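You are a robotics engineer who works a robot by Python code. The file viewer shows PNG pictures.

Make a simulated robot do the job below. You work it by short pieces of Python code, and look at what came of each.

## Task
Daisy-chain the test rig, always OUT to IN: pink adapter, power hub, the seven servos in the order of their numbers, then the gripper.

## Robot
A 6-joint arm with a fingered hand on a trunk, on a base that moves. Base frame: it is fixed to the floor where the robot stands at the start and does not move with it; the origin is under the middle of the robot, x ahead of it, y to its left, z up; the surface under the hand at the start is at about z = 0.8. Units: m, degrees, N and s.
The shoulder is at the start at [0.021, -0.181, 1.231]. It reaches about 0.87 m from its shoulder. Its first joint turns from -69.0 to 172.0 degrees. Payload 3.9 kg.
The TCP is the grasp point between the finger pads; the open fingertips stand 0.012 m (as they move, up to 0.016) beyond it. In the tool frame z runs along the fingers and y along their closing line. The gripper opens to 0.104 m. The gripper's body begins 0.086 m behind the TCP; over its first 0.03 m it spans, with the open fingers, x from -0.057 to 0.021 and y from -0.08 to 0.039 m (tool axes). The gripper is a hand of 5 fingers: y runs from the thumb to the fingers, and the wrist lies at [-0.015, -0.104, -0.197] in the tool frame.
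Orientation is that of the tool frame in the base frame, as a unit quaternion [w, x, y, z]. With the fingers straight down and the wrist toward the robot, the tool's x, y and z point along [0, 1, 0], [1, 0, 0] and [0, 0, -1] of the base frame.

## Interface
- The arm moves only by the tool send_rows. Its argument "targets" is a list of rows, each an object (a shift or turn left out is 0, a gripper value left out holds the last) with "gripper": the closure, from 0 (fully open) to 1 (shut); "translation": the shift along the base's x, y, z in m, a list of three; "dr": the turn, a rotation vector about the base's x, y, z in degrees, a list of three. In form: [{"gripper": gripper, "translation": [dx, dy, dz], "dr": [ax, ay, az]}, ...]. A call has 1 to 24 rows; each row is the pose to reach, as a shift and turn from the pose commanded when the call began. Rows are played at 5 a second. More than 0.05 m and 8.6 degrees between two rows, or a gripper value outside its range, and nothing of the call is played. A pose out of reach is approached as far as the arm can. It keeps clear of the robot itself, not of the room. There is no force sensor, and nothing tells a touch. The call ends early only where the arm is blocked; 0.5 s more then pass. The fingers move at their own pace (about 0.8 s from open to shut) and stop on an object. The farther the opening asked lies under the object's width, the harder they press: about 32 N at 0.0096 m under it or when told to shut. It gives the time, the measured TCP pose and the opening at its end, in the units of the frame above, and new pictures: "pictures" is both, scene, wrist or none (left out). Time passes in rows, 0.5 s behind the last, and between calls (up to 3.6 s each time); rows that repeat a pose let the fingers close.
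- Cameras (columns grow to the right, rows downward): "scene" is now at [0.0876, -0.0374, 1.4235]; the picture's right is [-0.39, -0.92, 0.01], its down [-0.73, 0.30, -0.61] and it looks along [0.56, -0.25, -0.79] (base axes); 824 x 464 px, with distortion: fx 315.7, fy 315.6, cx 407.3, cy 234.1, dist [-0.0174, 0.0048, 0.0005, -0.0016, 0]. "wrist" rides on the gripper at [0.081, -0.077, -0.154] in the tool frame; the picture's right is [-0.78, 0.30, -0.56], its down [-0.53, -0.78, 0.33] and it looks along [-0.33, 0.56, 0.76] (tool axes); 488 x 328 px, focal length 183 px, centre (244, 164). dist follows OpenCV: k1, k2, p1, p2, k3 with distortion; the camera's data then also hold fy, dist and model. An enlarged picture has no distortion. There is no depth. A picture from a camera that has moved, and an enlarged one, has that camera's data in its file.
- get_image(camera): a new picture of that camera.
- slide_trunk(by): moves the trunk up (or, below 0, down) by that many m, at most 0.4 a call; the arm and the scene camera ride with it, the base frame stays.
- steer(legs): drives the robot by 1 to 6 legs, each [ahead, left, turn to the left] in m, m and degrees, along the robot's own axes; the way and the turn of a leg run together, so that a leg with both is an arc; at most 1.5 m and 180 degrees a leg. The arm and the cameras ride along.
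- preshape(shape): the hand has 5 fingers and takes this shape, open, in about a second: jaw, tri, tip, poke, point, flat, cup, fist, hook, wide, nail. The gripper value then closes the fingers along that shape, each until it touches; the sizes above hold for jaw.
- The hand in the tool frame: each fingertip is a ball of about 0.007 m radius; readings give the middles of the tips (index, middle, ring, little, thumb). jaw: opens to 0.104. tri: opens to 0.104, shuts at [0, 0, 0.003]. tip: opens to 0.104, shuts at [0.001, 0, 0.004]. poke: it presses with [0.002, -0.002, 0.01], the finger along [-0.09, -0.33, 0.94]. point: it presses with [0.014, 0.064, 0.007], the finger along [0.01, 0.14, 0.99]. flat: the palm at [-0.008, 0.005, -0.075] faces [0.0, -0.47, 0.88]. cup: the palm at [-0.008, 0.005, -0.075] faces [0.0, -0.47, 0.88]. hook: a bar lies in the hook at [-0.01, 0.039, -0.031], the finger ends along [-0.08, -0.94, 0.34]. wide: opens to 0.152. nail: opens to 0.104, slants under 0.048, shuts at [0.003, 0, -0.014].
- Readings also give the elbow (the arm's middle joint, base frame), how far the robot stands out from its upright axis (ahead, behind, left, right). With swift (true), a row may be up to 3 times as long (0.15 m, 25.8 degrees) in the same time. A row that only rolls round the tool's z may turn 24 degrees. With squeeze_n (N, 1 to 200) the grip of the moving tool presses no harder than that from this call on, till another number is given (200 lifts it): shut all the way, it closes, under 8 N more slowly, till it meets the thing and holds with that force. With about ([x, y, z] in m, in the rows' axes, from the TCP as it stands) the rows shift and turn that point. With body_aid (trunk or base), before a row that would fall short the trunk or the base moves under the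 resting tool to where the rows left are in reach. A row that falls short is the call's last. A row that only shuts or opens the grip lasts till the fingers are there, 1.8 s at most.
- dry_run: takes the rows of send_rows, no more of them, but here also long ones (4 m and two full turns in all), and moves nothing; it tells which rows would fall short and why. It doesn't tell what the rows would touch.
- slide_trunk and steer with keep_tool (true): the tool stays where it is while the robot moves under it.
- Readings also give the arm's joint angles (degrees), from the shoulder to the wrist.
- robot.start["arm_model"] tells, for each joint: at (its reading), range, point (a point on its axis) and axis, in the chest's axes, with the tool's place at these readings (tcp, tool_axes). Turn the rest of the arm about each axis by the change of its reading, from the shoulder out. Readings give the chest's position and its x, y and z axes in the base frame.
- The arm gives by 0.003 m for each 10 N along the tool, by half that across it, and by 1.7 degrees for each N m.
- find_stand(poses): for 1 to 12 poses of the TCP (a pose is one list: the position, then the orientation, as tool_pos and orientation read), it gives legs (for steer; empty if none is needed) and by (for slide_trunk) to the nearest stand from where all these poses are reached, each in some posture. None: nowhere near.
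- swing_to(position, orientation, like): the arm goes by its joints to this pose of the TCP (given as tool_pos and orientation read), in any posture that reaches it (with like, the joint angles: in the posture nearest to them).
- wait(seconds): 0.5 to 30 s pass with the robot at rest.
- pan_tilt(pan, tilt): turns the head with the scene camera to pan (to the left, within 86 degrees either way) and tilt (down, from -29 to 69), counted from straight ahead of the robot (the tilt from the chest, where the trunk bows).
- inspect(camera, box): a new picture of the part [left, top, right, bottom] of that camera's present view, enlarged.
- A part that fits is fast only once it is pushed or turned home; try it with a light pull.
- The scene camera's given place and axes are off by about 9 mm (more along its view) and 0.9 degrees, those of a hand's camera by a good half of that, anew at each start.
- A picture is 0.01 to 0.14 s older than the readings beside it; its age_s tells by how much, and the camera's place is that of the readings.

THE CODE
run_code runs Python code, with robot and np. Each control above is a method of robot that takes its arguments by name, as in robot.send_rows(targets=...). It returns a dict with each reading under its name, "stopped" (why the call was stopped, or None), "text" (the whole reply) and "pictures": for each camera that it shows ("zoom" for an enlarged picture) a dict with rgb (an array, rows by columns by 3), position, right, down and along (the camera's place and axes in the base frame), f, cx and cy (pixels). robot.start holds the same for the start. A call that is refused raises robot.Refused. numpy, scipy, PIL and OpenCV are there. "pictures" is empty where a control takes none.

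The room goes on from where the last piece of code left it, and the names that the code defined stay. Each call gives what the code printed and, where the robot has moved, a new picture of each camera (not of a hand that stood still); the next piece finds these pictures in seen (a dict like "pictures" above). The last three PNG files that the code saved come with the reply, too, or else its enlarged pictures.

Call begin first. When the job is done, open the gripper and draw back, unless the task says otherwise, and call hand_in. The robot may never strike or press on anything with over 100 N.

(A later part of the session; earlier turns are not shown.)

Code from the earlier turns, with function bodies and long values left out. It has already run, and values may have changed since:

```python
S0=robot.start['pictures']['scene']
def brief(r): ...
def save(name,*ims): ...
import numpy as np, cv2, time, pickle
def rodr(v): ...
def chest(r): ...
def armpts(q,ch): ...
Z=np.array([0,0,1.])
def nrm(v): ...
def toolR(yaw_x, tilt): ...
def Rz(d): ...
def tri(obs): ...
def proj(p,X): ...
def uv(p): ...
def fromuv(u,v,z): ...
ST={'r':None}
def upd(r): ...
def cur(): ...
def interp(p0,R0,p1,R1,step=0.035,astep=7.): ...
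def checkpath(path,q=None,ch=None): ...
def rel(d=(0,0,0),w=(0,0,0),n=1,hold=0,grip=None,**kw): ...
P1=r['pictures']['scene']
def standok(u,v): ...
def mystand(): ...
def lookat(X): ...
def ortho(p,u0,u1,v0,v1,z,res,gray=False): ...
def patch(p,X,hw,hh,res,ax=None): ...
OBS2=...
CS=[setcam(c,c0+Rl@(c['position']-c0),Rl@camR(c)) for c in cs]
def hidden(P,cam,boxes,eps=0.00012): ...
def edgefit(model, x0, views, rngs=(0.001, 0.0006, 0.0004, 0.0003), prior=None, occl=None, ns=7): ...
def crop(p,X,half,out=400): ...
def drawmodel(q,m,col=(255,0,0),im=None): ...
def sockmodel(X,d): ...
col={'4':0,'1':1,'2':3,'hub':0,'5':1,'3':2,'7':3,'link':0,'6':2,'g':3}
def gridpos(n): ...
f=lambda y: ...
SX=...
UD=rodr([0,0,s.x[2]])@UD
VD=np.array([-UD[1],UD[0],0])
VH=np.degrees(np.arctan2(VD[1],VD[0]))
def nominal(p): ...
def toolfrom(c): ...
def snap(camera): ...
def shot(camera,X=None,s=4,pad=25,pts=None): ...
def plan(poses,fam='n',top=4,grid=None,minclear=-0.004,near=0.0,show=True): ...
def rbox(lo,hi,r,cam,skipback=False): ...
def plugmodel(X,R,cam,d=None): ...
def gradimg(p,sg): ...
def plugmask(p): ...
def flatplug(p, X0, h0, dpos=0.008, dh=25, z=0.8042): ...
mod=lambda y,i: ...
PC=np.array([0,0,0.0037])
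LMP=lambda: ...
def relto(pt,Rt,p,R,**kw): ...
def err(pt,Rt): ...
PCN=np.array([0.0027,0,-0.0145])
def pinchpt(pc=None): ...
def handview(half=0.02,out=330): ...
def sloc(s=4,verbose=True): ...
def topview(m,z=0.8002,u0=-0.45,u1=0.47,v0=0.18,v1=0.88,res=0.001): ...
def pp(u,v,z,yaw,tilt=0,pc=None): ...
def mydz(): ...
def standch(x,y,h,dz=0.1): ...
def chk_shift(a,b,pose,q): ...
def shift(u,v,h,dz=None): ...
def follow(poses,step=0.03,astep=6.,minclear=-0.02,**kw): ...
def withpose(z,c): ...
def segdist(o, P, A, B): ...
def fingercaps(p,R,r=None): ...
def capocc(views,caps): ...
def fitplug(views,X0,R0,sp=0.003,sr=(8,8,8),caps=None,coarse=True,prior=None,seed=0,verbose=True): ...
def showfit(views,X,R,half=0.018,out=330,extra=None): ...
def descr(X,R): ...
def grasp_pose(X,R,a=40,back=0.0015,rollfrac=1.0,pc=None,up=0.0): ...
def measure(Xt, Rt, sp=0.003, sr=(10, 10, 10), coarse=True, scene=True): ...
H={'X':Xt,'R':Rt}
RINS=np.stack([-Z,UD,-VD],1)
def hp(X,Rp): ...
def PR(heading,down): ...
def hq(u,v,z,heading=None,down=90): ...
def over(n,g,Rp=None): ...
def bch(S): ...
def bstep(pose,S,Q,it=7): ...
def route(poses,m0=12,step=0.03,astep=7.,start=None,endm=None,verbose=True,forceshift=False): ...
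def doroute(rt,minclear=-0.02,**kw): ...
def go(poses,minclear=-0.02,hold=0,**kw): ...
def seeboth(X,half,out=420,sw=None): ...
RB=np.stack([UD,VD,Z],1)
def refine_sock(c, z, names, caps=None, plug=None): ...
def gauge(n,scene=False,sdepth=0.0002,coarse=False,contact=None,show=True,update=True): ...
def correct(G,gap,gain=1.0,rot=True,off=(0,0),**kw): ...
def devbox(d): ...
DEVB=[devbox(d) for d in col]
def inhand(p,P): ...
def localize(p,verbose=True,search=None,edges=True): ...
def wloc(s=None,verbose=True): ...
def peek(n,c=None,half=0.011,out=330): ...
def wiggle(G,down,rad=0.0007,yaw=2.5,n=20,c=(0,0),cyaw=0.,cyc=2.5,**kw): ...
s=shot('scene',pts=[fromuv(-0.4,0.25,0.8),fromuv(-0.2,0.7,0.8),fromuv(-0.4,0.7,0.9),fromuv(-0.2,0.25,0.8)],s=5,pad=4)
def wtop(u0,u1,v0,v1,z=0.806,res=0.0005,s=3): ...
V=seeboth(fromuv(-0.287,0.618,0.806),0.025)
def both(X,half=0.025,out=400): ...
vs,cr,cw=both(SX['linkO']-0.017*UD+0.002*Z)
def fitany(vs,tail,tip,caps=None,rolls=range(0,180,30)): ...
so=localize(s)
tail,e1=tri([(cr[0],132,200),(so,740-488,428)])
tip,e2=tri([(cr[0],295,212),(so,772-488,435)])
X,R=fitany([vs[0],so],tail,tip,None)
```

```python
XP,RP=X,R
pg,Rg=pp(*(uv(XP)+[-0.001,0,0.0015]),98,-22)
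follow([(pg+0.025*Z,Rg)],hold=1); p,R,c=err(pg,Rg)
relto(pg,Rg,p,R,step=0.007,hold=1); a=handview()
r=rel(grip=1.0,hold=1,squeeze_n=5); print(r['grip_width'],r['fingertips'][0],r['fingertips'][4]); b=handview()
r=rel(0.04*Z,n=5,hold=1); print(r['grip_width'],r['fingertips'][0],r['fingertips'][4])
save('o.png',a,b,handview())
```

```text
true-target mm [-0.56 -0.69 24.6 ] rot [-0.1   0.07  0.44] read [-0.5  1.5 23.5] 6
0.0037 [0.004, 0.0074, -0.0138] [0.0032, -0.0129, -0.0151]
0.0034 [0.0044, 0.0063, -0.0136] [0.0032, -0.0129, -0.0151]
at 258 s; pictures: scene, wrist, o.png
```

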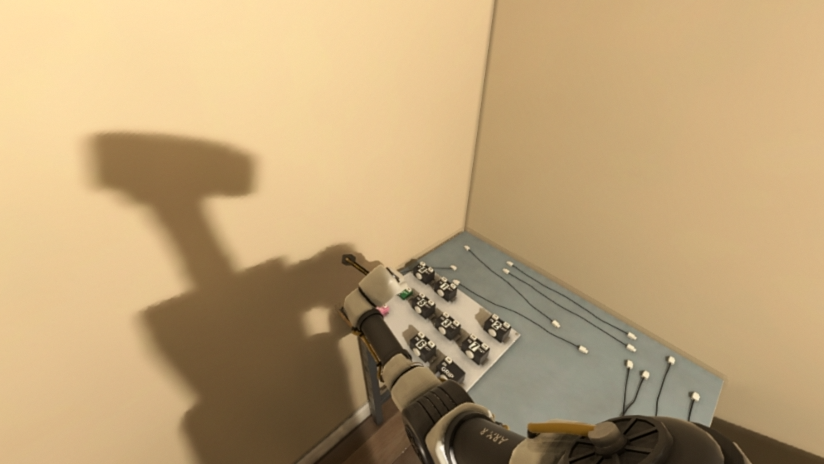

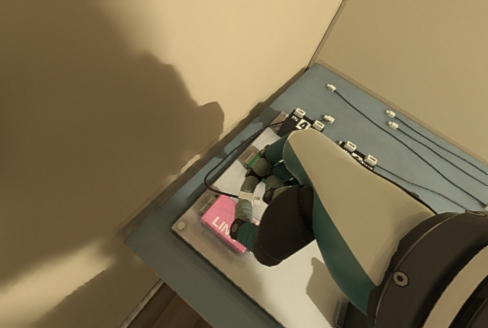

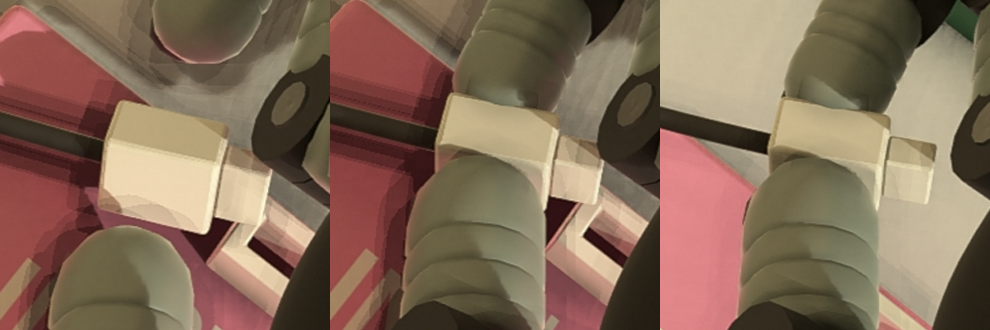

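```python
r=go([pp(-0.29,0.42,0.96,95,-22),pp(-0.25,0.56,1.08,90,-15),pp(-0.2,0.62,1.17,85,-10)],hold=4); print(r['grip_width'])
lookat(fromuv(-0.1,0.62,0.9))
V=seeboth(fromuv(-0.25,0.62,0.9),0.13); save('o.png',*[v['rgb'] for v in V])
```

```text
route [('move', 0, np.int64(16), 25)] end q [54, 37, 0, 62, -1, -89, 53] (0.052, 'thumb-rig')
0.0034
at 264 s; pictures: scene, wrist, o.png
```

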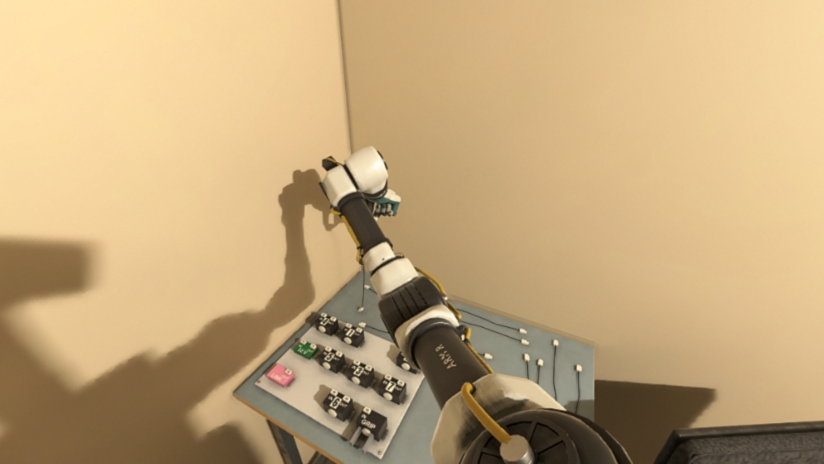

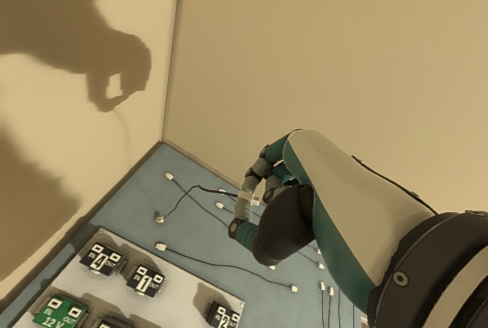

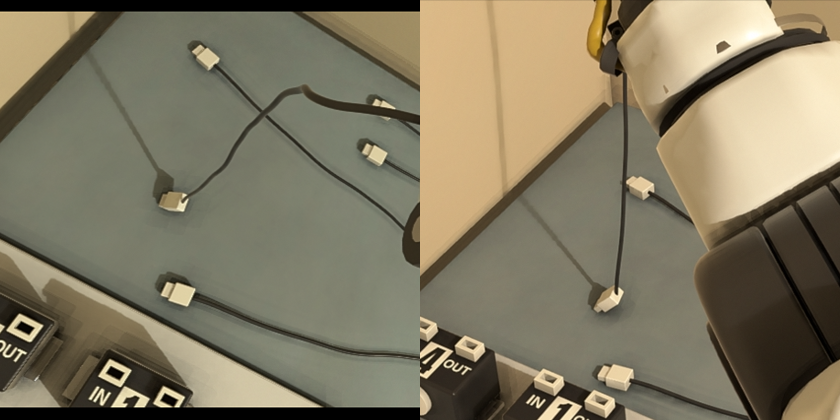

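```python
r=go([pp(-0.18,0.63,1.215,85,-10),pp(0.12,0.61,1.215,82,-10),pp(0.15,0.52,1.19,80,-5),pp(0.18,0.50,1.13,80,0),pp(0.33,0.45,0.98,80,0),pp(0.41,0.43,0.86,80,0)],endm=22,hold=2); print(r['grip_width'])
lookat(fromuv(0.25,0.45,0.8))
```

```text
route [('move', 0, np.int64(5), 14), ('shift', (0.16, -0.16, 40.0, 0.1)), ('move', np.int64(5), np.int64(16), 16), ('shift', (0.24, -0.28, 30.0, 0.1)), ('move', np.int64(16), np.int64(33), 29)] end q [4, 41, 0, 72, 20, -50, 38] (0.076, 'thumb-table')
stand (0.162, -0.161, 40.4) 0.097 tool moved mm [0.3 7.3 1.7] J [77.3, 15.5, 0.0, 36.1, -8.7, -77.4, 34.5]
stand (0.24, -0.276, 30.2) 0.098 tool moved mm [-0.4  1.8  0.4] J [73.3, 18.2, 0.0, 41.3, -4.3, -78.5, 25.1]
0.003
at 284 s; pictures: scene, wrist
```

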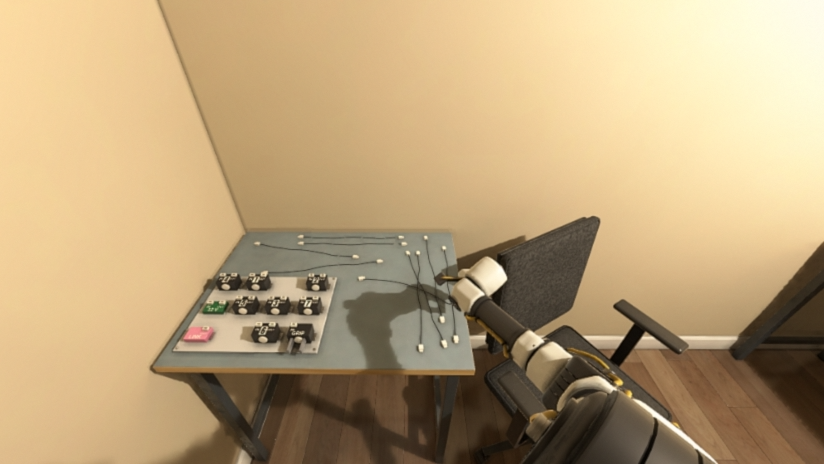

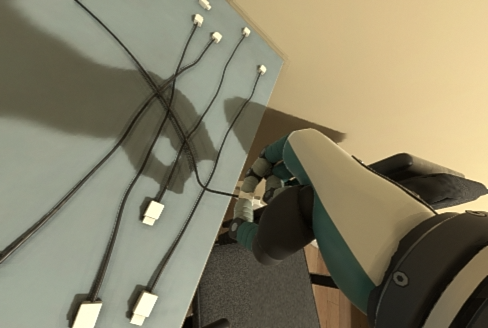

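```python
follow([pp(0.43,0.425,0.825,80,0),pp(0.441,0.423,0.807,80,0)],step=0.012)
rel(grip=0.68,hold=3); rel(0.04*Z,n=3)
r=go([pp(0.44,0.42,0.86,80,25)]); upd(robot.preshape(shape='tip')); r=rel(grip=0.72,hold=3)
vs,cr,cw=both(fromuv(0.44,0.423,0.80),0.035); save('o.png',*[c['rgb'] for c in cr])
```

```text
route [('move', 0, np.int64(4), 53)] end q [7, 35, 0, 71, -6, -62, 35] (0.069, 'thumb-table')
loc [None, (28, 0.07)]
at 293 s; pictures: scene, wrist, o.png
```

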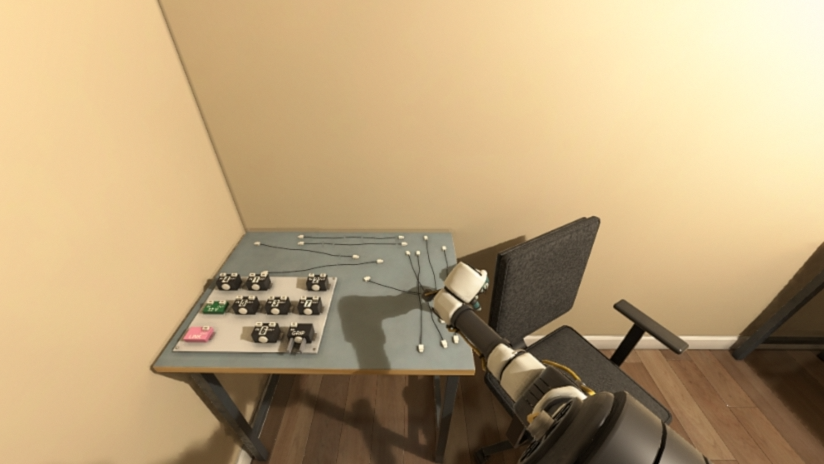

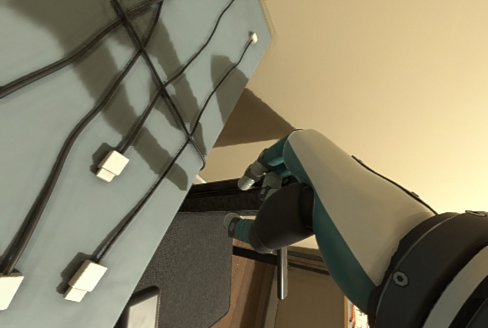

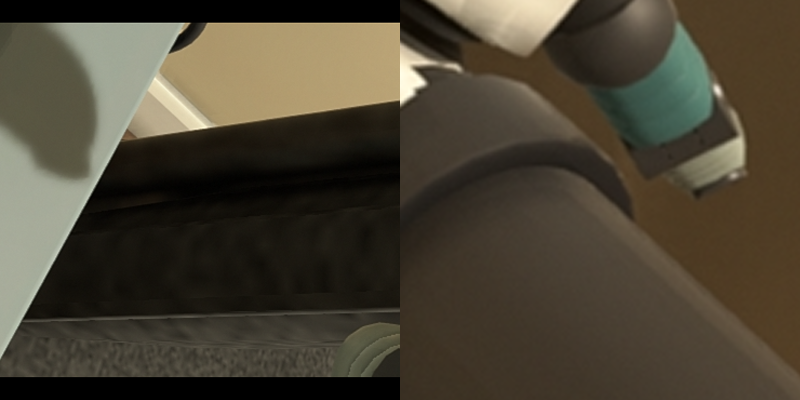

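```python
r=go([pp(0.47,0.42,0.88,80,-10,PC),pp(0.48,0.42,0.86,80,-35,PC)],hold=1)
a=shot('wrist',fromuv(0.42,0.44,0.78),s=3,pad=5); save('o.png',a['rgb'])
```

```text
route [('move', 0, np.int64(9), 26)] end q [-10, 63, 0, 60, 115, -29, -8] (0.085, 'index-chair')
STOPPED stopped in row 10: the arm was blocked; the commanded pose is now the measured one
off target [-0.0271 -0.0032  0.0065] [-4.7732 -2.9446 -0.4296] 
Traceback (most recent call last):
  File "code68", line 2, in <module>
    r=go([pp(0.47,0.42,0.88,80,-10,PC),pp(0.48,0.42,0.86,80,-35,PC)],hold=1)
RuntimeError: stopped
at 296 s; pictures: scene, wrist
```

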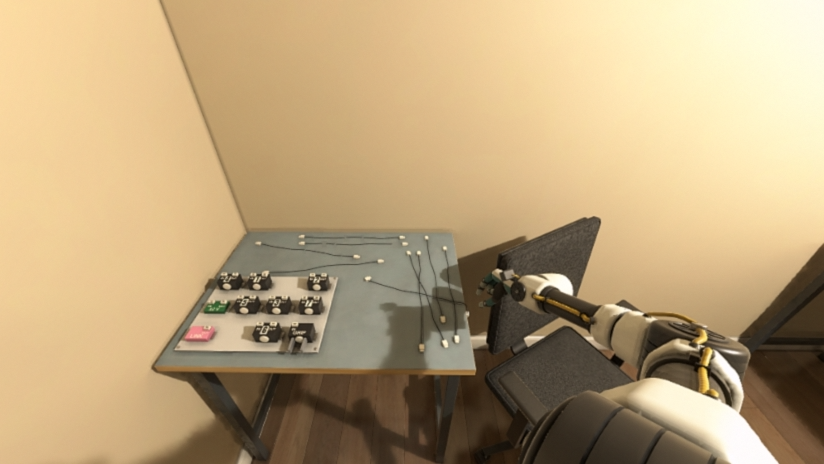

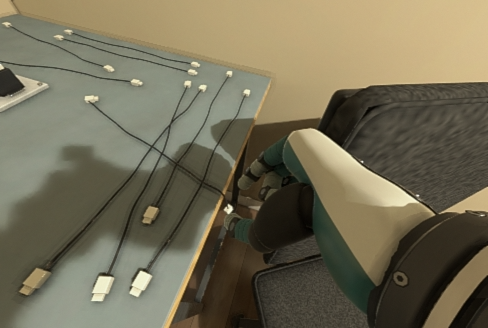

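```python
brief(ST['r']); p,R=cur(); print(uv(p)); print(uv(armpts(np.array(ST['r']['joint angles']),chest(ST['r']))))
AFT=seen['scene']
rel(-0.04*UD-0.01*VD,n=2); follow([pp(0.36,0.40,0.90,80,-10,PC)])
NOW=snap('scene'); NW=snap('wrist')
save('o.png',cv2.resize(P1['rgb'][30:300,470:700],None,fx=2,fy=2),cv2.resize(NOW['rgb'][190:460,440:720],None,fx=2,fy=2))
```

```text
t 296.2 pos [0.325, -0.5246, 0.8695] q [-0.146, 0.734, 0.624, 0.224] w 0.0285 J [-18.4, 63.3, 0.0, 75.1, 86.1, -16.4, 20.9] stopped stopped in row 10: the arm was blocked; the commanded pose is now the measured one
[0.455  0.4169 0.8695]
[[ 0.3185 -0.1999  1.3306]
 [ 0.3712 -0.1543  1.3305]
 [ 0.6069  0.0252  1.1801]
 [ 0.5949  0.1126  1.1298]
 [ 0.568   0.2998  1.0274]
 [ 0.5454  0.3353  0.992 ]]
at 299 s; pictures: scene, wrist, o.png
```

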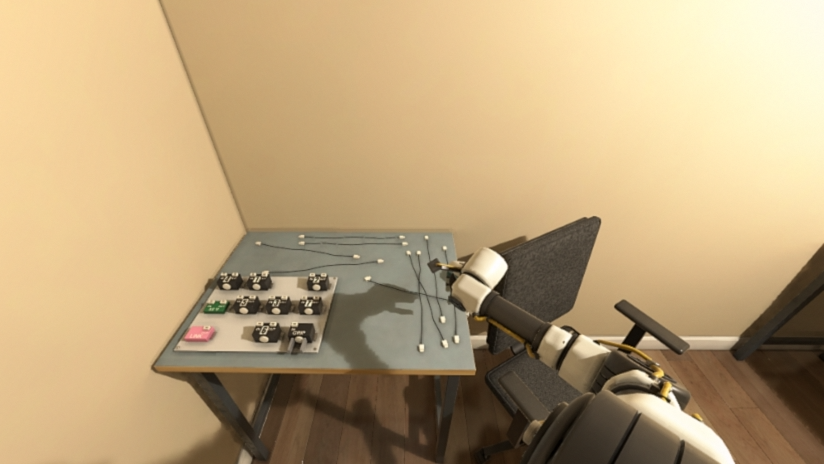

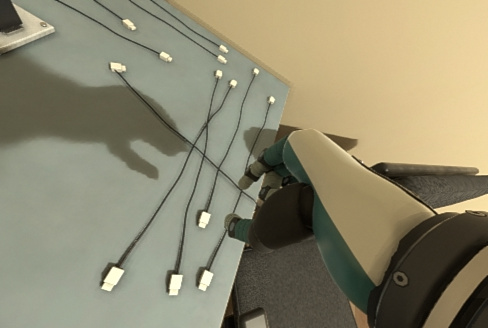

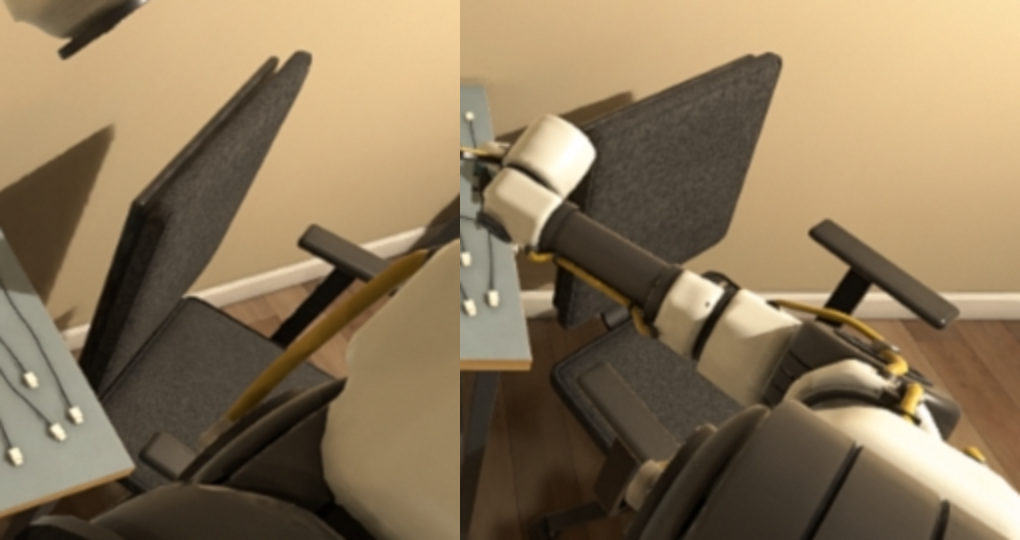

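```python
def nm(p): return nominal(dict(p,cam='scene'))
A,B,C_=nm(P1),nm(NOW),nm(S0)
for n,obs in dict(nearTop=[(A,537.5,131.5),(B,498,254),(C_,583,182)],farTop=[(A,623,57),(B,598,218),(C_,678,119)],armR=[(A,626,143),(B,622,300),(C_,674,211)],armL=[(A,548,247),(B,508,371),(C_,590,317)]).items():
    X,e=tri(obs); print(n,uv(X),e)
```

```text
nearTop [0.5081 0.5118 0.9514] [0.0026 0.0019 0.0035]
farTop [0.8684 0.6723 0.9696] [0.0018 0.0005 0.0015]
armR [1.0266 0.5875 0.6665] [0.0006 0.0003 0.0006]
armL [0.5402 0.3071 0.6771] [0.0007 0.0017 0.0015]
at 299 s; pictures: none, as the robot has not moved
```

```python
s3=open('lib3.py').read().replace("(box([0.45,0.1,0],[1.0,0.7,0.72]),'seat'),(box([0.5,0.55,0],[1.0,0.72,1.0]),'chair')","(box([0.49,0.05,0],[1.1,0.7,0.71]),'seat'),(box([0.49,0.43,0],[1.0,0.75,0.99])-0.02,'chair')")
i0=s3.index('def clearance'); i1=s3.index("ST={'r':None}"); exec(s3[i0:i1]); open('lib3.py','w').write(s3)
s12=open('lib12.py').read().replace("(a[:,0]>0.44)&(a[:,1]>0.48),a[:,2]-1.08","(a[:,0]>0.41)&(a[:,1]>0.35),a[:,2]-1.08"); open('lib12.py','w').write(s12); exec(s12)
r=go([pp(0.42,0.385,0.87,80,-10,PC)],minclear=0.0,hold=1)
V=seeboth(fromuv(0.425,0.425,0.785),0.04); save('o.png',*[v['rgb'] for v in V])
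```

```text
route [('move', 0, np.int64(3), 46)] end q [-18, 57, 0, 89, 32, -39, 58] (-0.005, 'palm-chair')
Traceback (most recent call last):
  File "code71", line 5, in <module>
    r=go([pp(0.42,0.385,0.87,80,-10,PC)],minclear=0.0,hold=1)
AssertionError: no route
at 299 s; pictures: none, as the robot has not moved
```

```python
r=go([pp(0.40,0.34,0.89,80,-10,PC),pp(0.44,0.32,0.87,90,-20,PC)],minclear=0.01,hold=1)
V=seeboth(fromuv(0.425,0.425,0.785),0.04); save('o.png',*[v['rgb'] for v in V])
```

```text
route [('shift', (0.24, -0.28, 20.0, 0.1)), ('move', 0, np.int64(6), 47)] end q [-14, 54, 0, 93, 55, -37, 28] (0.035, 'palm-chair')
stand (0.244, -0.277, 19.7) 0.097 tool moved mm [-0.2 -1.1 -0.7] J [13.9, 30.1, 0.0, 86.1, 19.3, -63.4, 32.8]
at 303 s; pictures: scene, wrist, o.png
```

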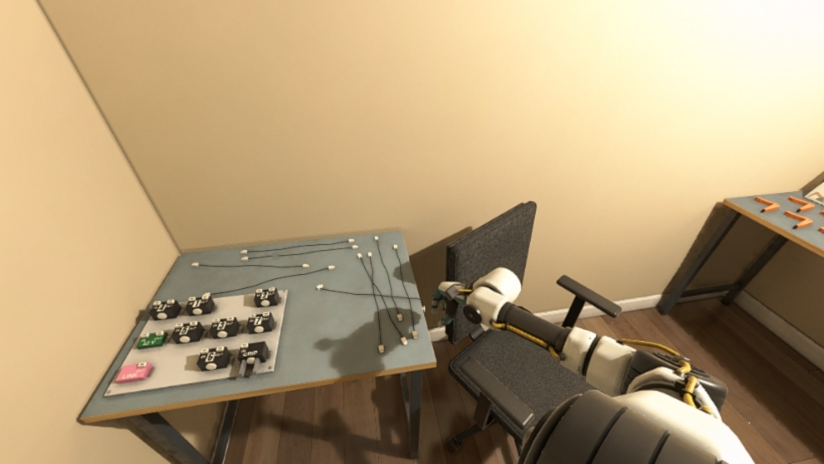

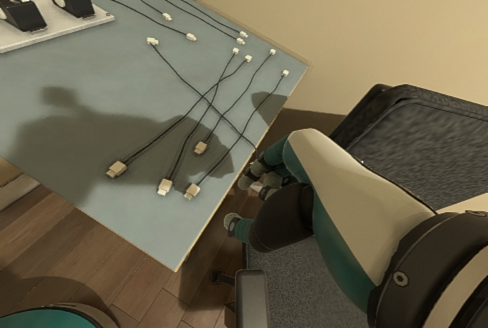

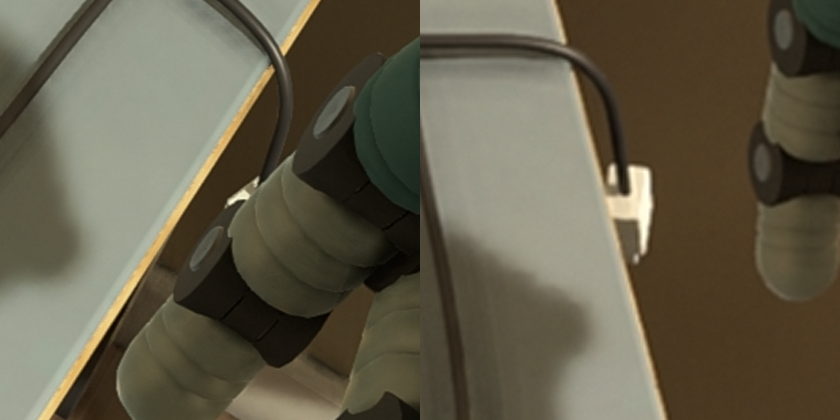

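```python
lib='''
def locate_flat(X0,h0,z=0.8042,dpos=0.01,dh=25):
    c=wloc(verbose=False); zz=withpose(shot('wrist',np.array([X0[0],X0[1],z]),s=6,pad=5),c)
    X,h,im=flatplug(zz,X0,h0,dpos,dh,z); return X,h,im,c
def pick_nail(X,h,c,side,tilt,back=0.0,floor=0.8002,squeeze=5,lift=0.024,press=0.002):
    # side +1: tool +x toward the nose; -1: toward the cable
    yaw=h if side>0 else h+180; Rg=toolR(yaw,tilt); n=Rz(h)[:,0]
    pg=np.array([X[0],X[1],floor+0.0077])-back*n-Rg@PCN
    p,R=toolfrom(c); off=cur()[0]-p      # reading minus true, here
    follow([(pg+0.014*Z+0.5*off,Rg)],hold=1,minclear=-0.03)
    c=wloc(verbose=False); p,R=toolfrom(c)
    if c['loc'] is None: p=(p+cur()[0])/2
    relto(pg-press*Z,Rg,p,R,step=0.005,hold=1); a=handview(out=300)
    print('down: read-target',np.round(uv(cur()[0]-pg)*1000,1))
    r=rel(grip=1.0,hold=1,squeeze_n=squeeze); w1=r['grip_width']; b=handview(out=300)
    r=rel(lift*Z,n=max(3,int(lift/0.008)),hold=1); print('width',w1,r['grip_width'],r['fingertips'][0],r['fingertips'][4])
    H['X']=Rg.T@(X-pg); H['R']=Rg.T@Rz(h)
    return np.concatenate([a,b,handview(out=300)],1)
'''
open('lib15.py','w').write(lib); exec(lib)
r=go([pp(0.36,0.36,0.92,85,-5,PC),pp(0.2,0.5,0.93,80,0,PC)],minclear=0.0)
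upd(robot.preshape(shape='nail')); rel(grip=0.78,hold=2,squeeze_n=5)
rt=route([pp(0.075,0.667,0.87,78,10),pp(0.055,0.667,0.81,78,47)],endm=25,m0=15)
rt=route([pp(0.075,0.667,0.87,78,10)],endm=30,m0=15); doroute(rt,hold=1)
X,h,im,c=locate_flat(fromuv(0.058,0.665,0.804),-105); save('o.png',im); print(c['loc'])
print(checkpath(interp(*cur(),*pp(*uv(X),h+180,47))))
```

```text
route [('move', 0, np.int64(12), 23)] end q [57, 7, 0, 25, -14, -50, 31] (0.034, 'palm-chair')
route [('shift', (0.0, -0.04, 20.0, 0.1)), ('move', np.int64(0), np.int64(11), 28), ('shift', (0.0, -0.04, 40.0, 0.1)), ('move', np.int64(11), np.int64(14), 20)] end q [30, 20, 0, 26, -46, -62, 50] (0.015, 'cam-rig')
route [('shift', (0.16, -0.08, 40.0, 0.1)), ('move', np.int64(0), np.int64(8), 38)] end q [35, 20, 0, 44, -16, -59, 46] (0.085, 'thumb-table')
stand (0.159, -0.08, 39.7) 0.097 tool moved mm [-1.3 -3.5  1.5] J [-33.5, 67.5, 0.0, 121.2, 15.0, -70.4, 93.1]
plug [ 57.4 666.2 804.2] heading -111.6 {'n': 89, 'vis': 97, 'inl': 76, 'med': 0.29}
None
{'ok': False, 'at': 1, 'n': 6, 'q': array([ 54.,  16.,   0.,   5., -40., -50.,  59.]), 'e': np.float64(0.00301996472119158)}
at 317 s; pictures: scene, wrist, o.png
```

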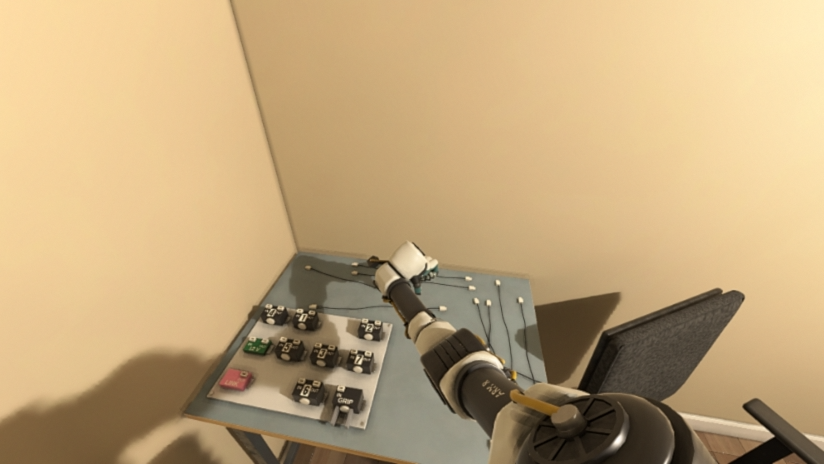

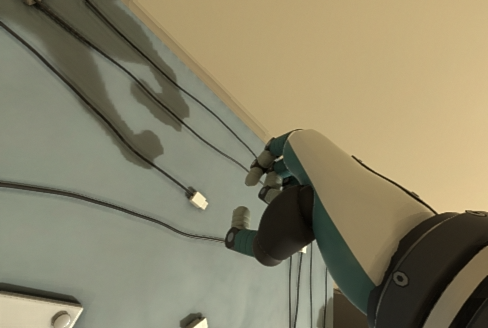

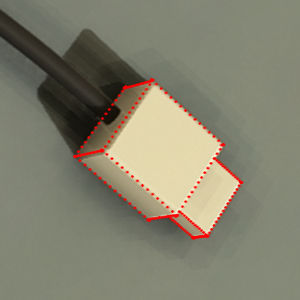

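```python
s12=open('lib12.py').read()
s12=s12.replace("verbose=True,forceshift=False):","verbose=True,forceshift=False,tail=()):")
s12=s12.replace("    N=len(path); i=0;","    NL=len(path)-1\n    for b in tail: path+=interp(a[0],a[1],b[0],b[1],step,astep); a=b\n    N=len(path); i=0;")
s12=s12.replace("        best=None\n        for k in sorted({j,max(i,j-2),max(i,j-5),max(i,(i+j)//2),i}):","        best=None; jj=min(j,NL)\n        for k in sorted({jj,max(i,jj-2),max(i,jj-5),max(i,(i+jj)//2),i}):")
s12=s12.replace("sc=f2*3+","sc=np.where(f2==N-1,f2,np.minimum(f2,NL))*3+")
s12=s12.replace("    if verbose: print('route',acts,","    acts=[(x[0],int(x[1]),int(min(x[2],NL)),x[3]) if x[0]=='move' else x for x in acts]\n    if verbose: print('route',acts,")
open('lib12.py','w').write(s12); exec(s12)
pg=pp(*(uv(X)+[0,0,0.0035]),h+180,47)
r=go([pp(*(uv(X)+[0,0,0.05]),h+180,30)],tail=[pg],endm=25,m0=16)
c={'position':None}; c=wloc(verbose=False); print(c['loc'])
X,h,im,c=locate_flat(X,h,dpos=0.004,dh=8)
im2=pick_nail(X,h,c,-1,47,back=0.0025); save('o.png',im,im2)
```

```text
route [('move', 0, 1, 99), ('shift', (0.12, -0.04, 70.0, 0.1)), ('move', 1, 4, 18)] end q [19, 36, 0, 25, -17, -77, 61] (0.014, 'thumb-table')
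short: (0.124, -0.042, 66.1) 
stand (0.121, -0.043, 69.3) 0.097 tool moved mm [-0.3 -1.8 -0.9] J [-52.7, 78.7, 0.0, 89.2, 31.9, -56.9, 111.8]
None
plug [ 57.4 664.8 804.2] heading -110.9 {'n': 88, 'vis': 91, 'inl': 63, 'med': 0.38}
down: read-target [ 0.5  0.7 -0.3]
width 0.0134 0.0073 [0.0036, 0.0085, -0.0131] [0.0034, -0.0143, -0.015]
at 331 s; pictures: scene, wrist, o.png
```

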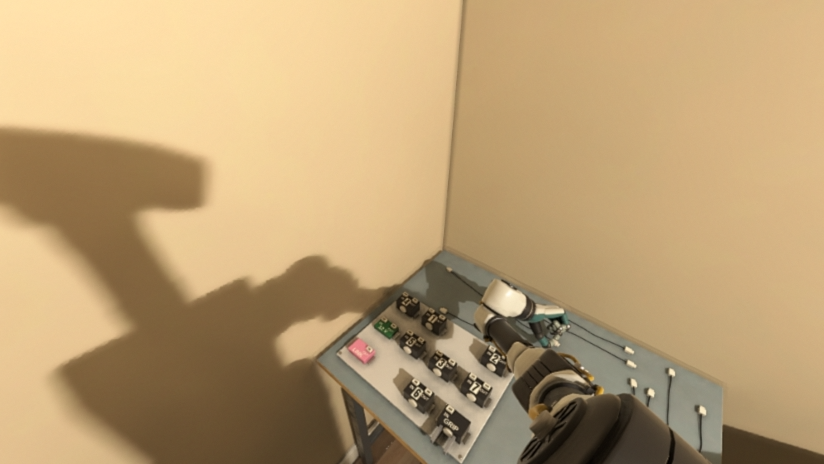

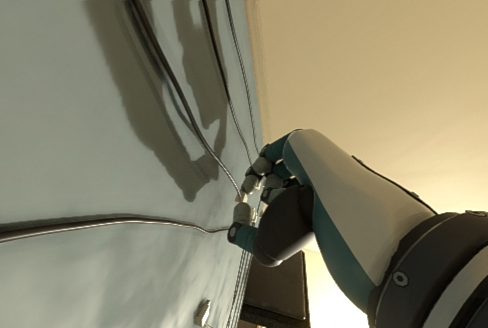

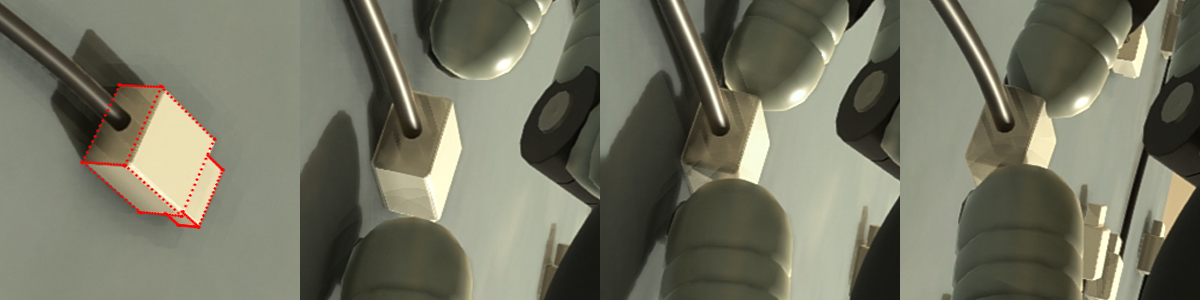

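```python
RINS2=RINS@np.diag([1.,-1,-1])
r=go([hq(0.05,0.65,0.90,-110,15),hq(-0.08,0.54,0.97,-65,65),hq(-0.24,0.40,0.95,VH,90),over('linkO',0.04,RINS2)],tail=[over('linkO',-0.006,RINS2)],endm=30,m0=15,hold=1,minclear=-0.03); print(r['grip_width'])
lookat(SX['linkO']+0.05*VD+0.06*UD)
Xt,Rt,vs,X,Rp=measure(H['X'],H['R'],sp=0.002,sr=(8,10,8)); H['X'],H['R']=Xt,Rt
save('o.png',showfit(vs,X,Rp,0.025,450))
```

```text
route [('move', 0, 4, 25), ('shift', (0.08, -0.04, 50.0, 0.1)), ('move', 4, 26, 27)] end q [32, 10, 0, 51, 64, -77, -31] (-0.008, 'palm-rig')
stand (0.078, -0.037, 49.8) 0.097 tool moved mm [-1.  -4.4  1.3] J [11.6, 32.0, 0.0, 78.8, -12.3, -93.0, 48.6]
0.006
loc [(1, 0.7), (15, 0.04)]
fit {'n': 90, 'vis': 106, 'inl': 77, 'med': 0.19} shift [ 2.54 -1.04 -1.68] [ 0.4 -4.1 -2.1] sd [0.1  0.06 0.03 0.57 0.33 0.47]
in tool mm [ 3.19 -1.04 -7.14] a -47.1 yaw -2.1 roll -0.4 w 0.006
at 342 s; pictures: scene, wrist, o.png
```

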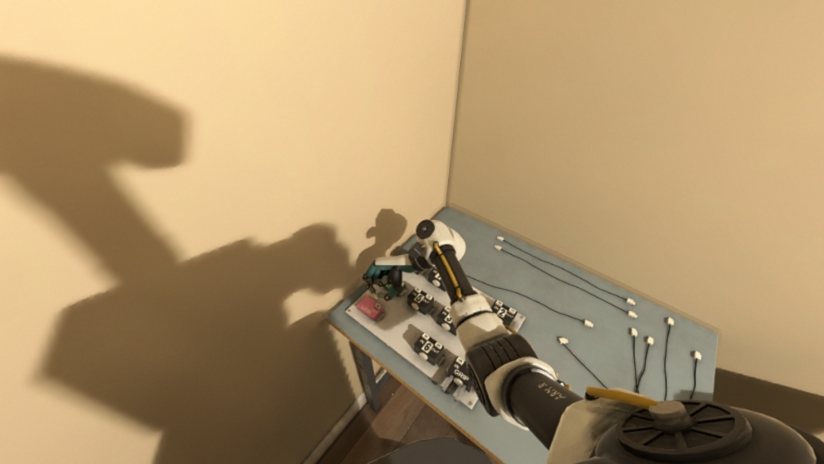

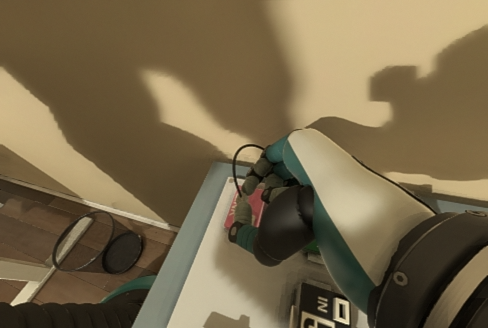

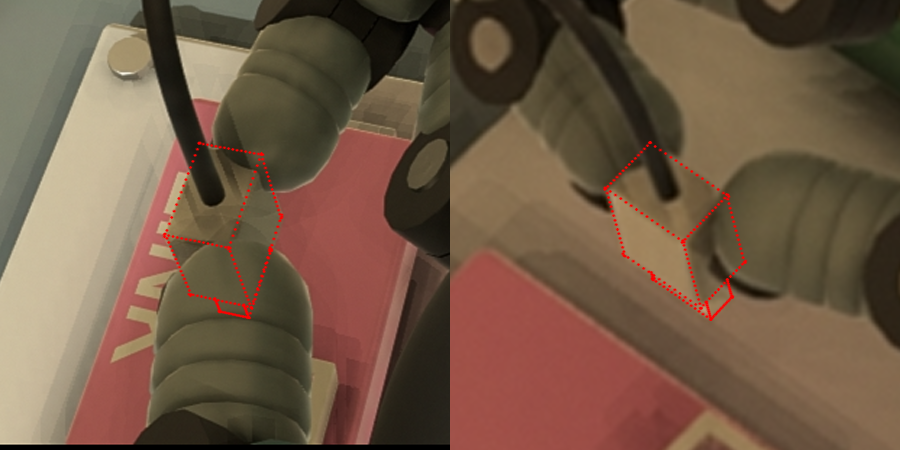

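```python
LM2={}
for d in col:
    lo,hi=devbox(d); z=hi[2]; cu,cv_=(lo[0]+hi[0])/2,(lo[1]+hi[1]-0.013)/2; X=fromuv(cu,cv_,z)
    best=None
    for i,c in enumerate(CS):
        if i<8 and sum(1 for j,n,_ in OBS2 if j==i and n[:-1]==d)<(2 if d in('link','g') else 3): continue
        J=np.stack([proj(c,X+UD*1e-3)-proj(c,X),proj(c,X+VD*1e-3)-proj(c,X)],1); sv=np.linalg.svd(J,compute_uv=False)[-1]
        o=patch(c,X,0.027,0.016,0.0002)
        if o is None or o[1].mean()<0.999: continue
        sv*=1.3 if i==8 else 1
        if best is None or sv>best[0]: best=(sv,i,o[0])
    sv,i,im=best; mask=np.zeros(im.shape,np.uint8); mask[20:-22,24:-24]=1
    pts=cv2.goodFeaturesToTrack(cv2.GaussianBlur(im,(0,0),2),9,0.15,26,mask=mask,blockSize=21)[:,0]
    for k,(x,y) in enumerate(pts):
        P=X+(x-135)*0.0002*UD-(y-80)*0.0002*VD
        LM2[f'{d}{k}']=dict(X=P,hw=0.0036,hh=0.0036,T=patch(CS[i],P,0.0036,0.0036,0.0002)[0],dev=d)
    print(d,i,len(pts),end='; ')
def circ(X,r_,n=10): 
    a=np.linspace(0,2*np.pi,n+1); P=np.c_[np.cos(a),np.sin(a),0*a]*r_/np.cos(np.pi/n)*0.985
    return [(P[i],P[i+1]) for i in range(n)]
def rect(y): 
    c=[np.array([y[a],y[b],0]) for a,b in [(0,2),(1,2),(1,3),(0,3)]]; E=[]
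    for i in range(4):
        for t in np.arange(0,1,0.2): E.append((c[i]+(c[(i+1)%4]-c[i])*t,c[i]+(c[(i+1)%4]-c[i])*(t+0.2)))
    return E
occ=lambda i,P:hidden(uv(P),uv(CS[i]['position']),DEVB,eps=-0.004)|(inhand(CS[i],P) if i<8 else False)
yb,info=edgefit(lambda y,i:(rect(y),[],y[4]*Z,RB),[-0.3735,0.0105,0.281,0.5605,0.804],CS,rngs=(0.003,0.002,0.001,0.0005),occl=occ); print(yb,info)
cw=wloc(); save('o.png',ortho(CS[0],-0.385,-0.345,0.27,0.31,0.806,0.0001),ortho(CS[7],-0.385,-0.345,0.27,0.31,0.806,0.0001),ortho(CS[8],-0.385,-0.345,0.27,0.31,0.806,0.0001))
```

```text
4 8 9; 1 8 9; 2 8 9; hub 8 9; 5 8 9; 3 3 9; 7 4 8; link 8 9; 6 2 9; g 1 9; [-0.3709  0.0108  0.2796  0.5571  0.8067] {'n': 472, 'vis': 785, 'inl': 448, 'med': 0.17, 'sd': array([0., 0., 0., 0., 0.])}
loc wrist {'n': 1, 'ne': 61, 'med': 0.7, 'd': array([-0.6,  0.1, -0.3]), 'rot': 0.09}
at 342 s; pictures: o.png
```

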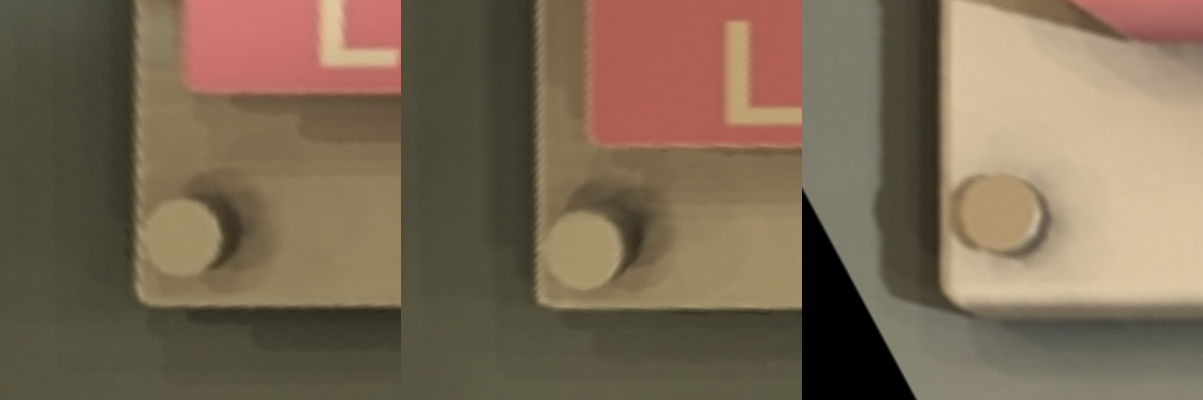

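```python
SCREW=[]
for u,v,ids in [(-0.3647,0.2880,(0,1,7,8)),(0.0033,0.5495,(0,2,4,8))]:
    vs_=[CS[i] for i in ids]
    y,info=edgefit(lambda y,i:(circ(None,y[3]),[],fromuv(*y[:3]),RB),[u,v,0.8105,0.0039],vs_,rngs=(0.002,0.0015,0.001,0.0005,0.0003),ns=3); print(y,info['inl'],info['vis'],info['med']); SCREW.append(y)
save('o.png',*[drawmodel(crop(CS[i],fromuv(*y[:3]),0.01,250),(circ(None,y[3]),[],fromuv(*y[:3]),RB)) for y,ids in zip(SCREW,[(0,7,8),(2,4,8)]) for i in ids])
s14=open('lib14.py').read()
s14=s14.replace("        if len(ob)<1:","        if len(ob)<7:\n            for n,L in LM2.items():\n                m=match(c,L,min(srch,0.003),thr=0.88)\n                if m is not None: ob.append((L['X'],m[0],n))\n        if len(ob)<1:")
s14=s14.replace("if edges and wr and len(ob)<9:","if edges and wr and sum(o[2] in LM for o in ob)<9:")
s14=s14.replace("        PP=np.concatenate(PP); DD=","        for y in SCREW:\n            P,D=samples(circ(None,y[3]),2); PP.append(fromuv(*y[:3])+P@RB.T); DD.append(D@RB.T)\n        PP=np.concatenate(PP); DD=")
s14=s14.replace("    for L in LM.values():\n        X=L['X']; dep","    for L in list(LM.values())+list(LM2.values())+[dict(X=fromuv(*y[:3])) for y in SCREW]:\n        X=L['X']; dep")
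s14=s14.replace("np.sort(need)[min(len(need)-1,7)],2.5,6","np.sort(need)[min(len(need)-1,28)],3,6")
open('lib14.py','w').write(s14); exec(s14)
cw=wloc()
for st in [(0.08,-0.12,55,0.0),(0.04,-0.08,55,-0.05),(0.12,-0.12,65,-0.05),(0.08,-0.10,65,-0.08),(0.12,-0.16,65,-0.08)]:
    q=np.array(ST['r']['joint angles'],float); m,q,cl=chk_shift(list(mystand())+[mydz()],st,cur(),q); print(st,standok(*st[:2]),m,np.round(q),cl)
```

```text
[-0.3637  0.2874  0.8098  0.0042] 75 120 0.37
[0.0029 0.5492 0.81   0.0039] 106 120 0.19
loc wrist {'n': 5, 'ne': 75, 'med': 0.39, 'd': array([-1.3, -0.2, -0.2]), 'rot': 0.35}
(0.08, -0.12, 55, 0.0) False 27.707496911706514 [ 33.  27.   0.  73.  76. -87. -11.] (0.038, 'palm-rig')
(0.04, -0.08, 55, -0.05) False 28.874000459566673 [ 23.  37.   0.  99.  84. -84.   5.] (0.038, 'palm-rig')
(0.12, -0.12, 65, -0.05) True 31.94008245302416 [ 29.  43.   0.  83.  88. -80.  -0.] (0.038, 'palm-rig')
(0.08, -0.1, 65, -0.08) True 31.604338948721136 [ 17.  57.   0.  99. 100. -69.   7.] (0.038, 'palm-rig')
(0.12, -0.16, 65, -0.08) False 30.46306394861395 [ 36.  47.   0.  77.  91. -84.  -3.] (0.038, 'palm-rig')
at 342 s; pictures: o.png
```

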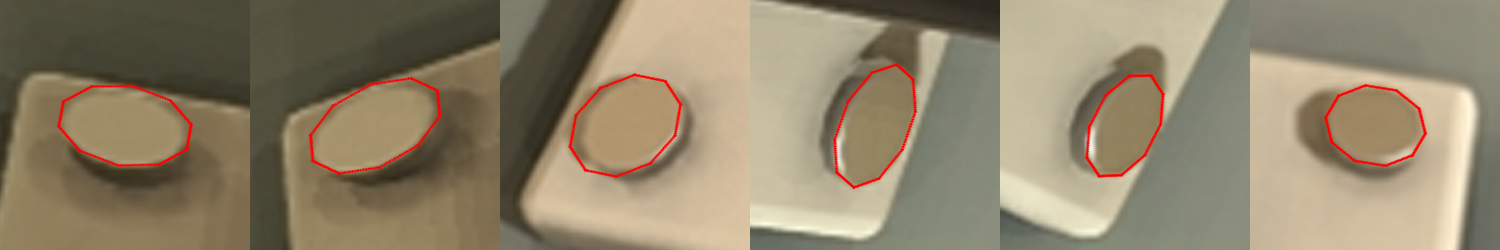

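```python
shift(0.08,-0.10,65,-0.08); lookat(SX['linkO']+0.05*VD+0.06*UD)
c=wloc(); p,R=toolfrom(c); pt,Rt=over('linkO',0.005,RINS2); relto(pt,Rt,p,R,step=0.01,hold=1)
G=gauge('linkO',scene=True,coarse=True); print(ST['r']['grip_width']); save('o.png',G['im'])
```

```text
stand (0.08, -0.104, 64.7) -0.08 tool moved mm [ 1.9 -1.4  1. ] J [17.0, 58.2, 0.0, 100.5, 99.8, -68.5, 8.1]
loc wrist {'n': 7, 'ne': 83, 'med': 0.41, 'd': array([-0.5,  0.6, -0.6]), 'rot': 0.29}
linkO nose mm [-0.68  0.9   4.52] rot [ 2.7  1.8 -2.4] | loc [(10, 0.1), (18, 0.06)] sock [ 0.11  0.08 -0.07] 11 | plug 74 / 114 0.34 slip [ 0.39  0.01 -0.02] [ 2.5 -2.5  1.6] tool [-1.49 -2.67 10.65]
0.006
at 350 s; pictures: scene, wrist, o.png
```

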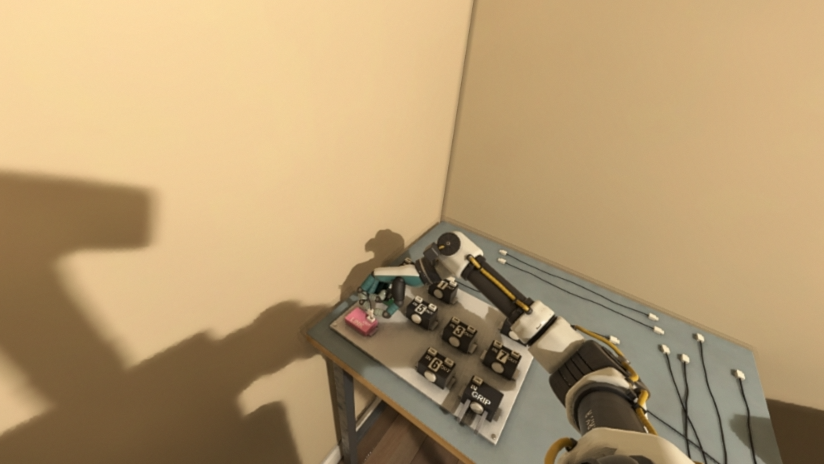

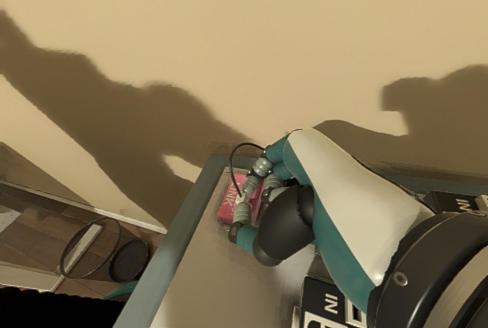

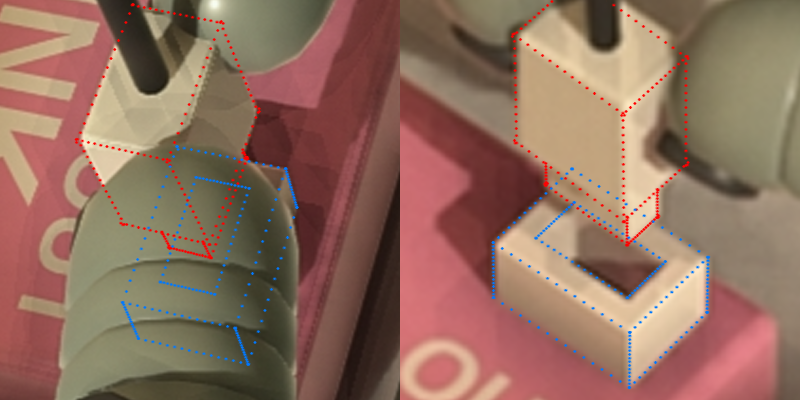

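```python
s13=open('lib13.py').read().replace("d=R0.T@nrm(X0-cw['position'])","d=R0.T@nrm(X0-cw['position'])\n    if scene or si['inl']<25: ys=ys*0")
open('lib13.py','w').write(s13); exec(s13)
correct(G,0.0025); G=gauge('linkO',scene=True); a=G['im']
correct(G,0.0008,rot=False); G=gauge('linkO',scene=True); print(ST['r']['grip_width']); save('o.png',a[:,400:],G['im'])
```

```text
linkO nose mm [0.59 0.01 2.45] rot [ 0.1  0.1 -0.2] | loc [(8, 0.17), (18, 0.04)] sock [ 0.  0. -0.] 14 | plug 78 / 116 0.27 slip [-0.06 -0.04  0.03] [ 0.2 -0.2 -0.3] tool [-0.43 -3.44  8.75]
linkO nose mm [-0.07  0.27  0.74] rot [ 1.6 -0.1 -0.9] | loc [(7, 0.08), (18, 0.05)] sock [ 0.  0. -0.] 13 | plug 77 / 116 0.25 slip [ 0.01 -0.04  0.08] [ 0.7 -1.4 -0. ] tool [-1.15 -3.6   7.04]
0.006
at 353 s; pictures: scene, wrist, o.png
```

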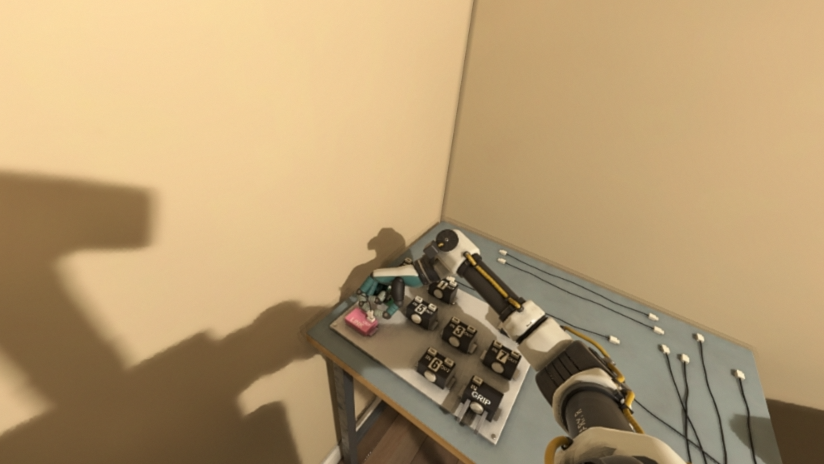

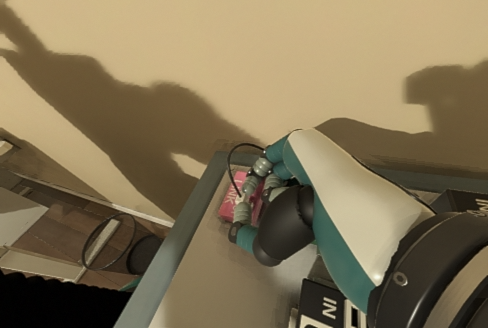

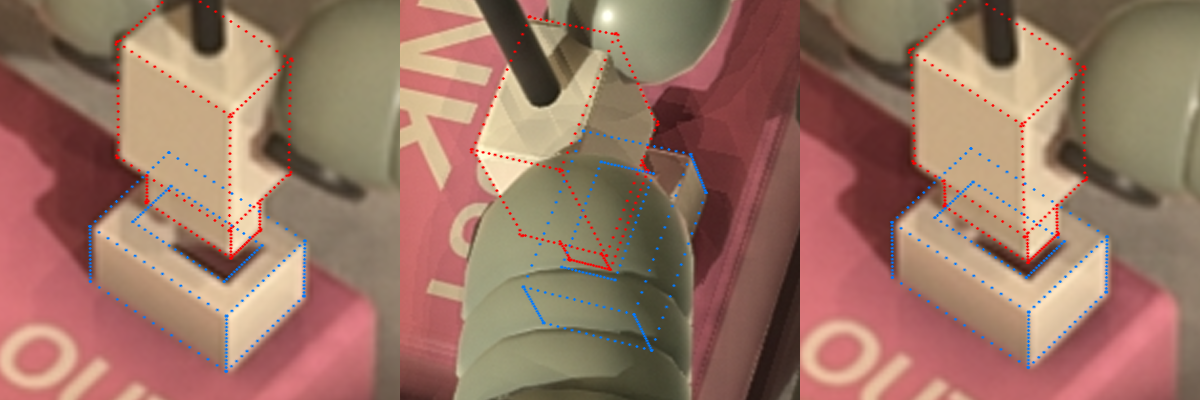

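```python
correct(G,-0.0017,rot=False); G=gauge('linkO',scene=True,update=False); print(ST['r']['grip_width']); save('o.png',G['im'],crop(G['vs'][1],SX['linkO']+0.003*Z,0.016,400)['rgb'])
```

```text
linkO nose mm [ 0.03  0.54 -0.61] rot [ 1.8  1.2 -1.1] | loc [(7, 0.07), (18, 0.05)] sock [ 0.  0. -0.] 14 | plug 78 / 116 0.33 slip [-0.34  0.05  0.17] [ 0.2 -0.   1.6] tool [-0.68 -3.51  5.34]
0.0063
at 353 s; pictures: scene, wrist, o.png
```

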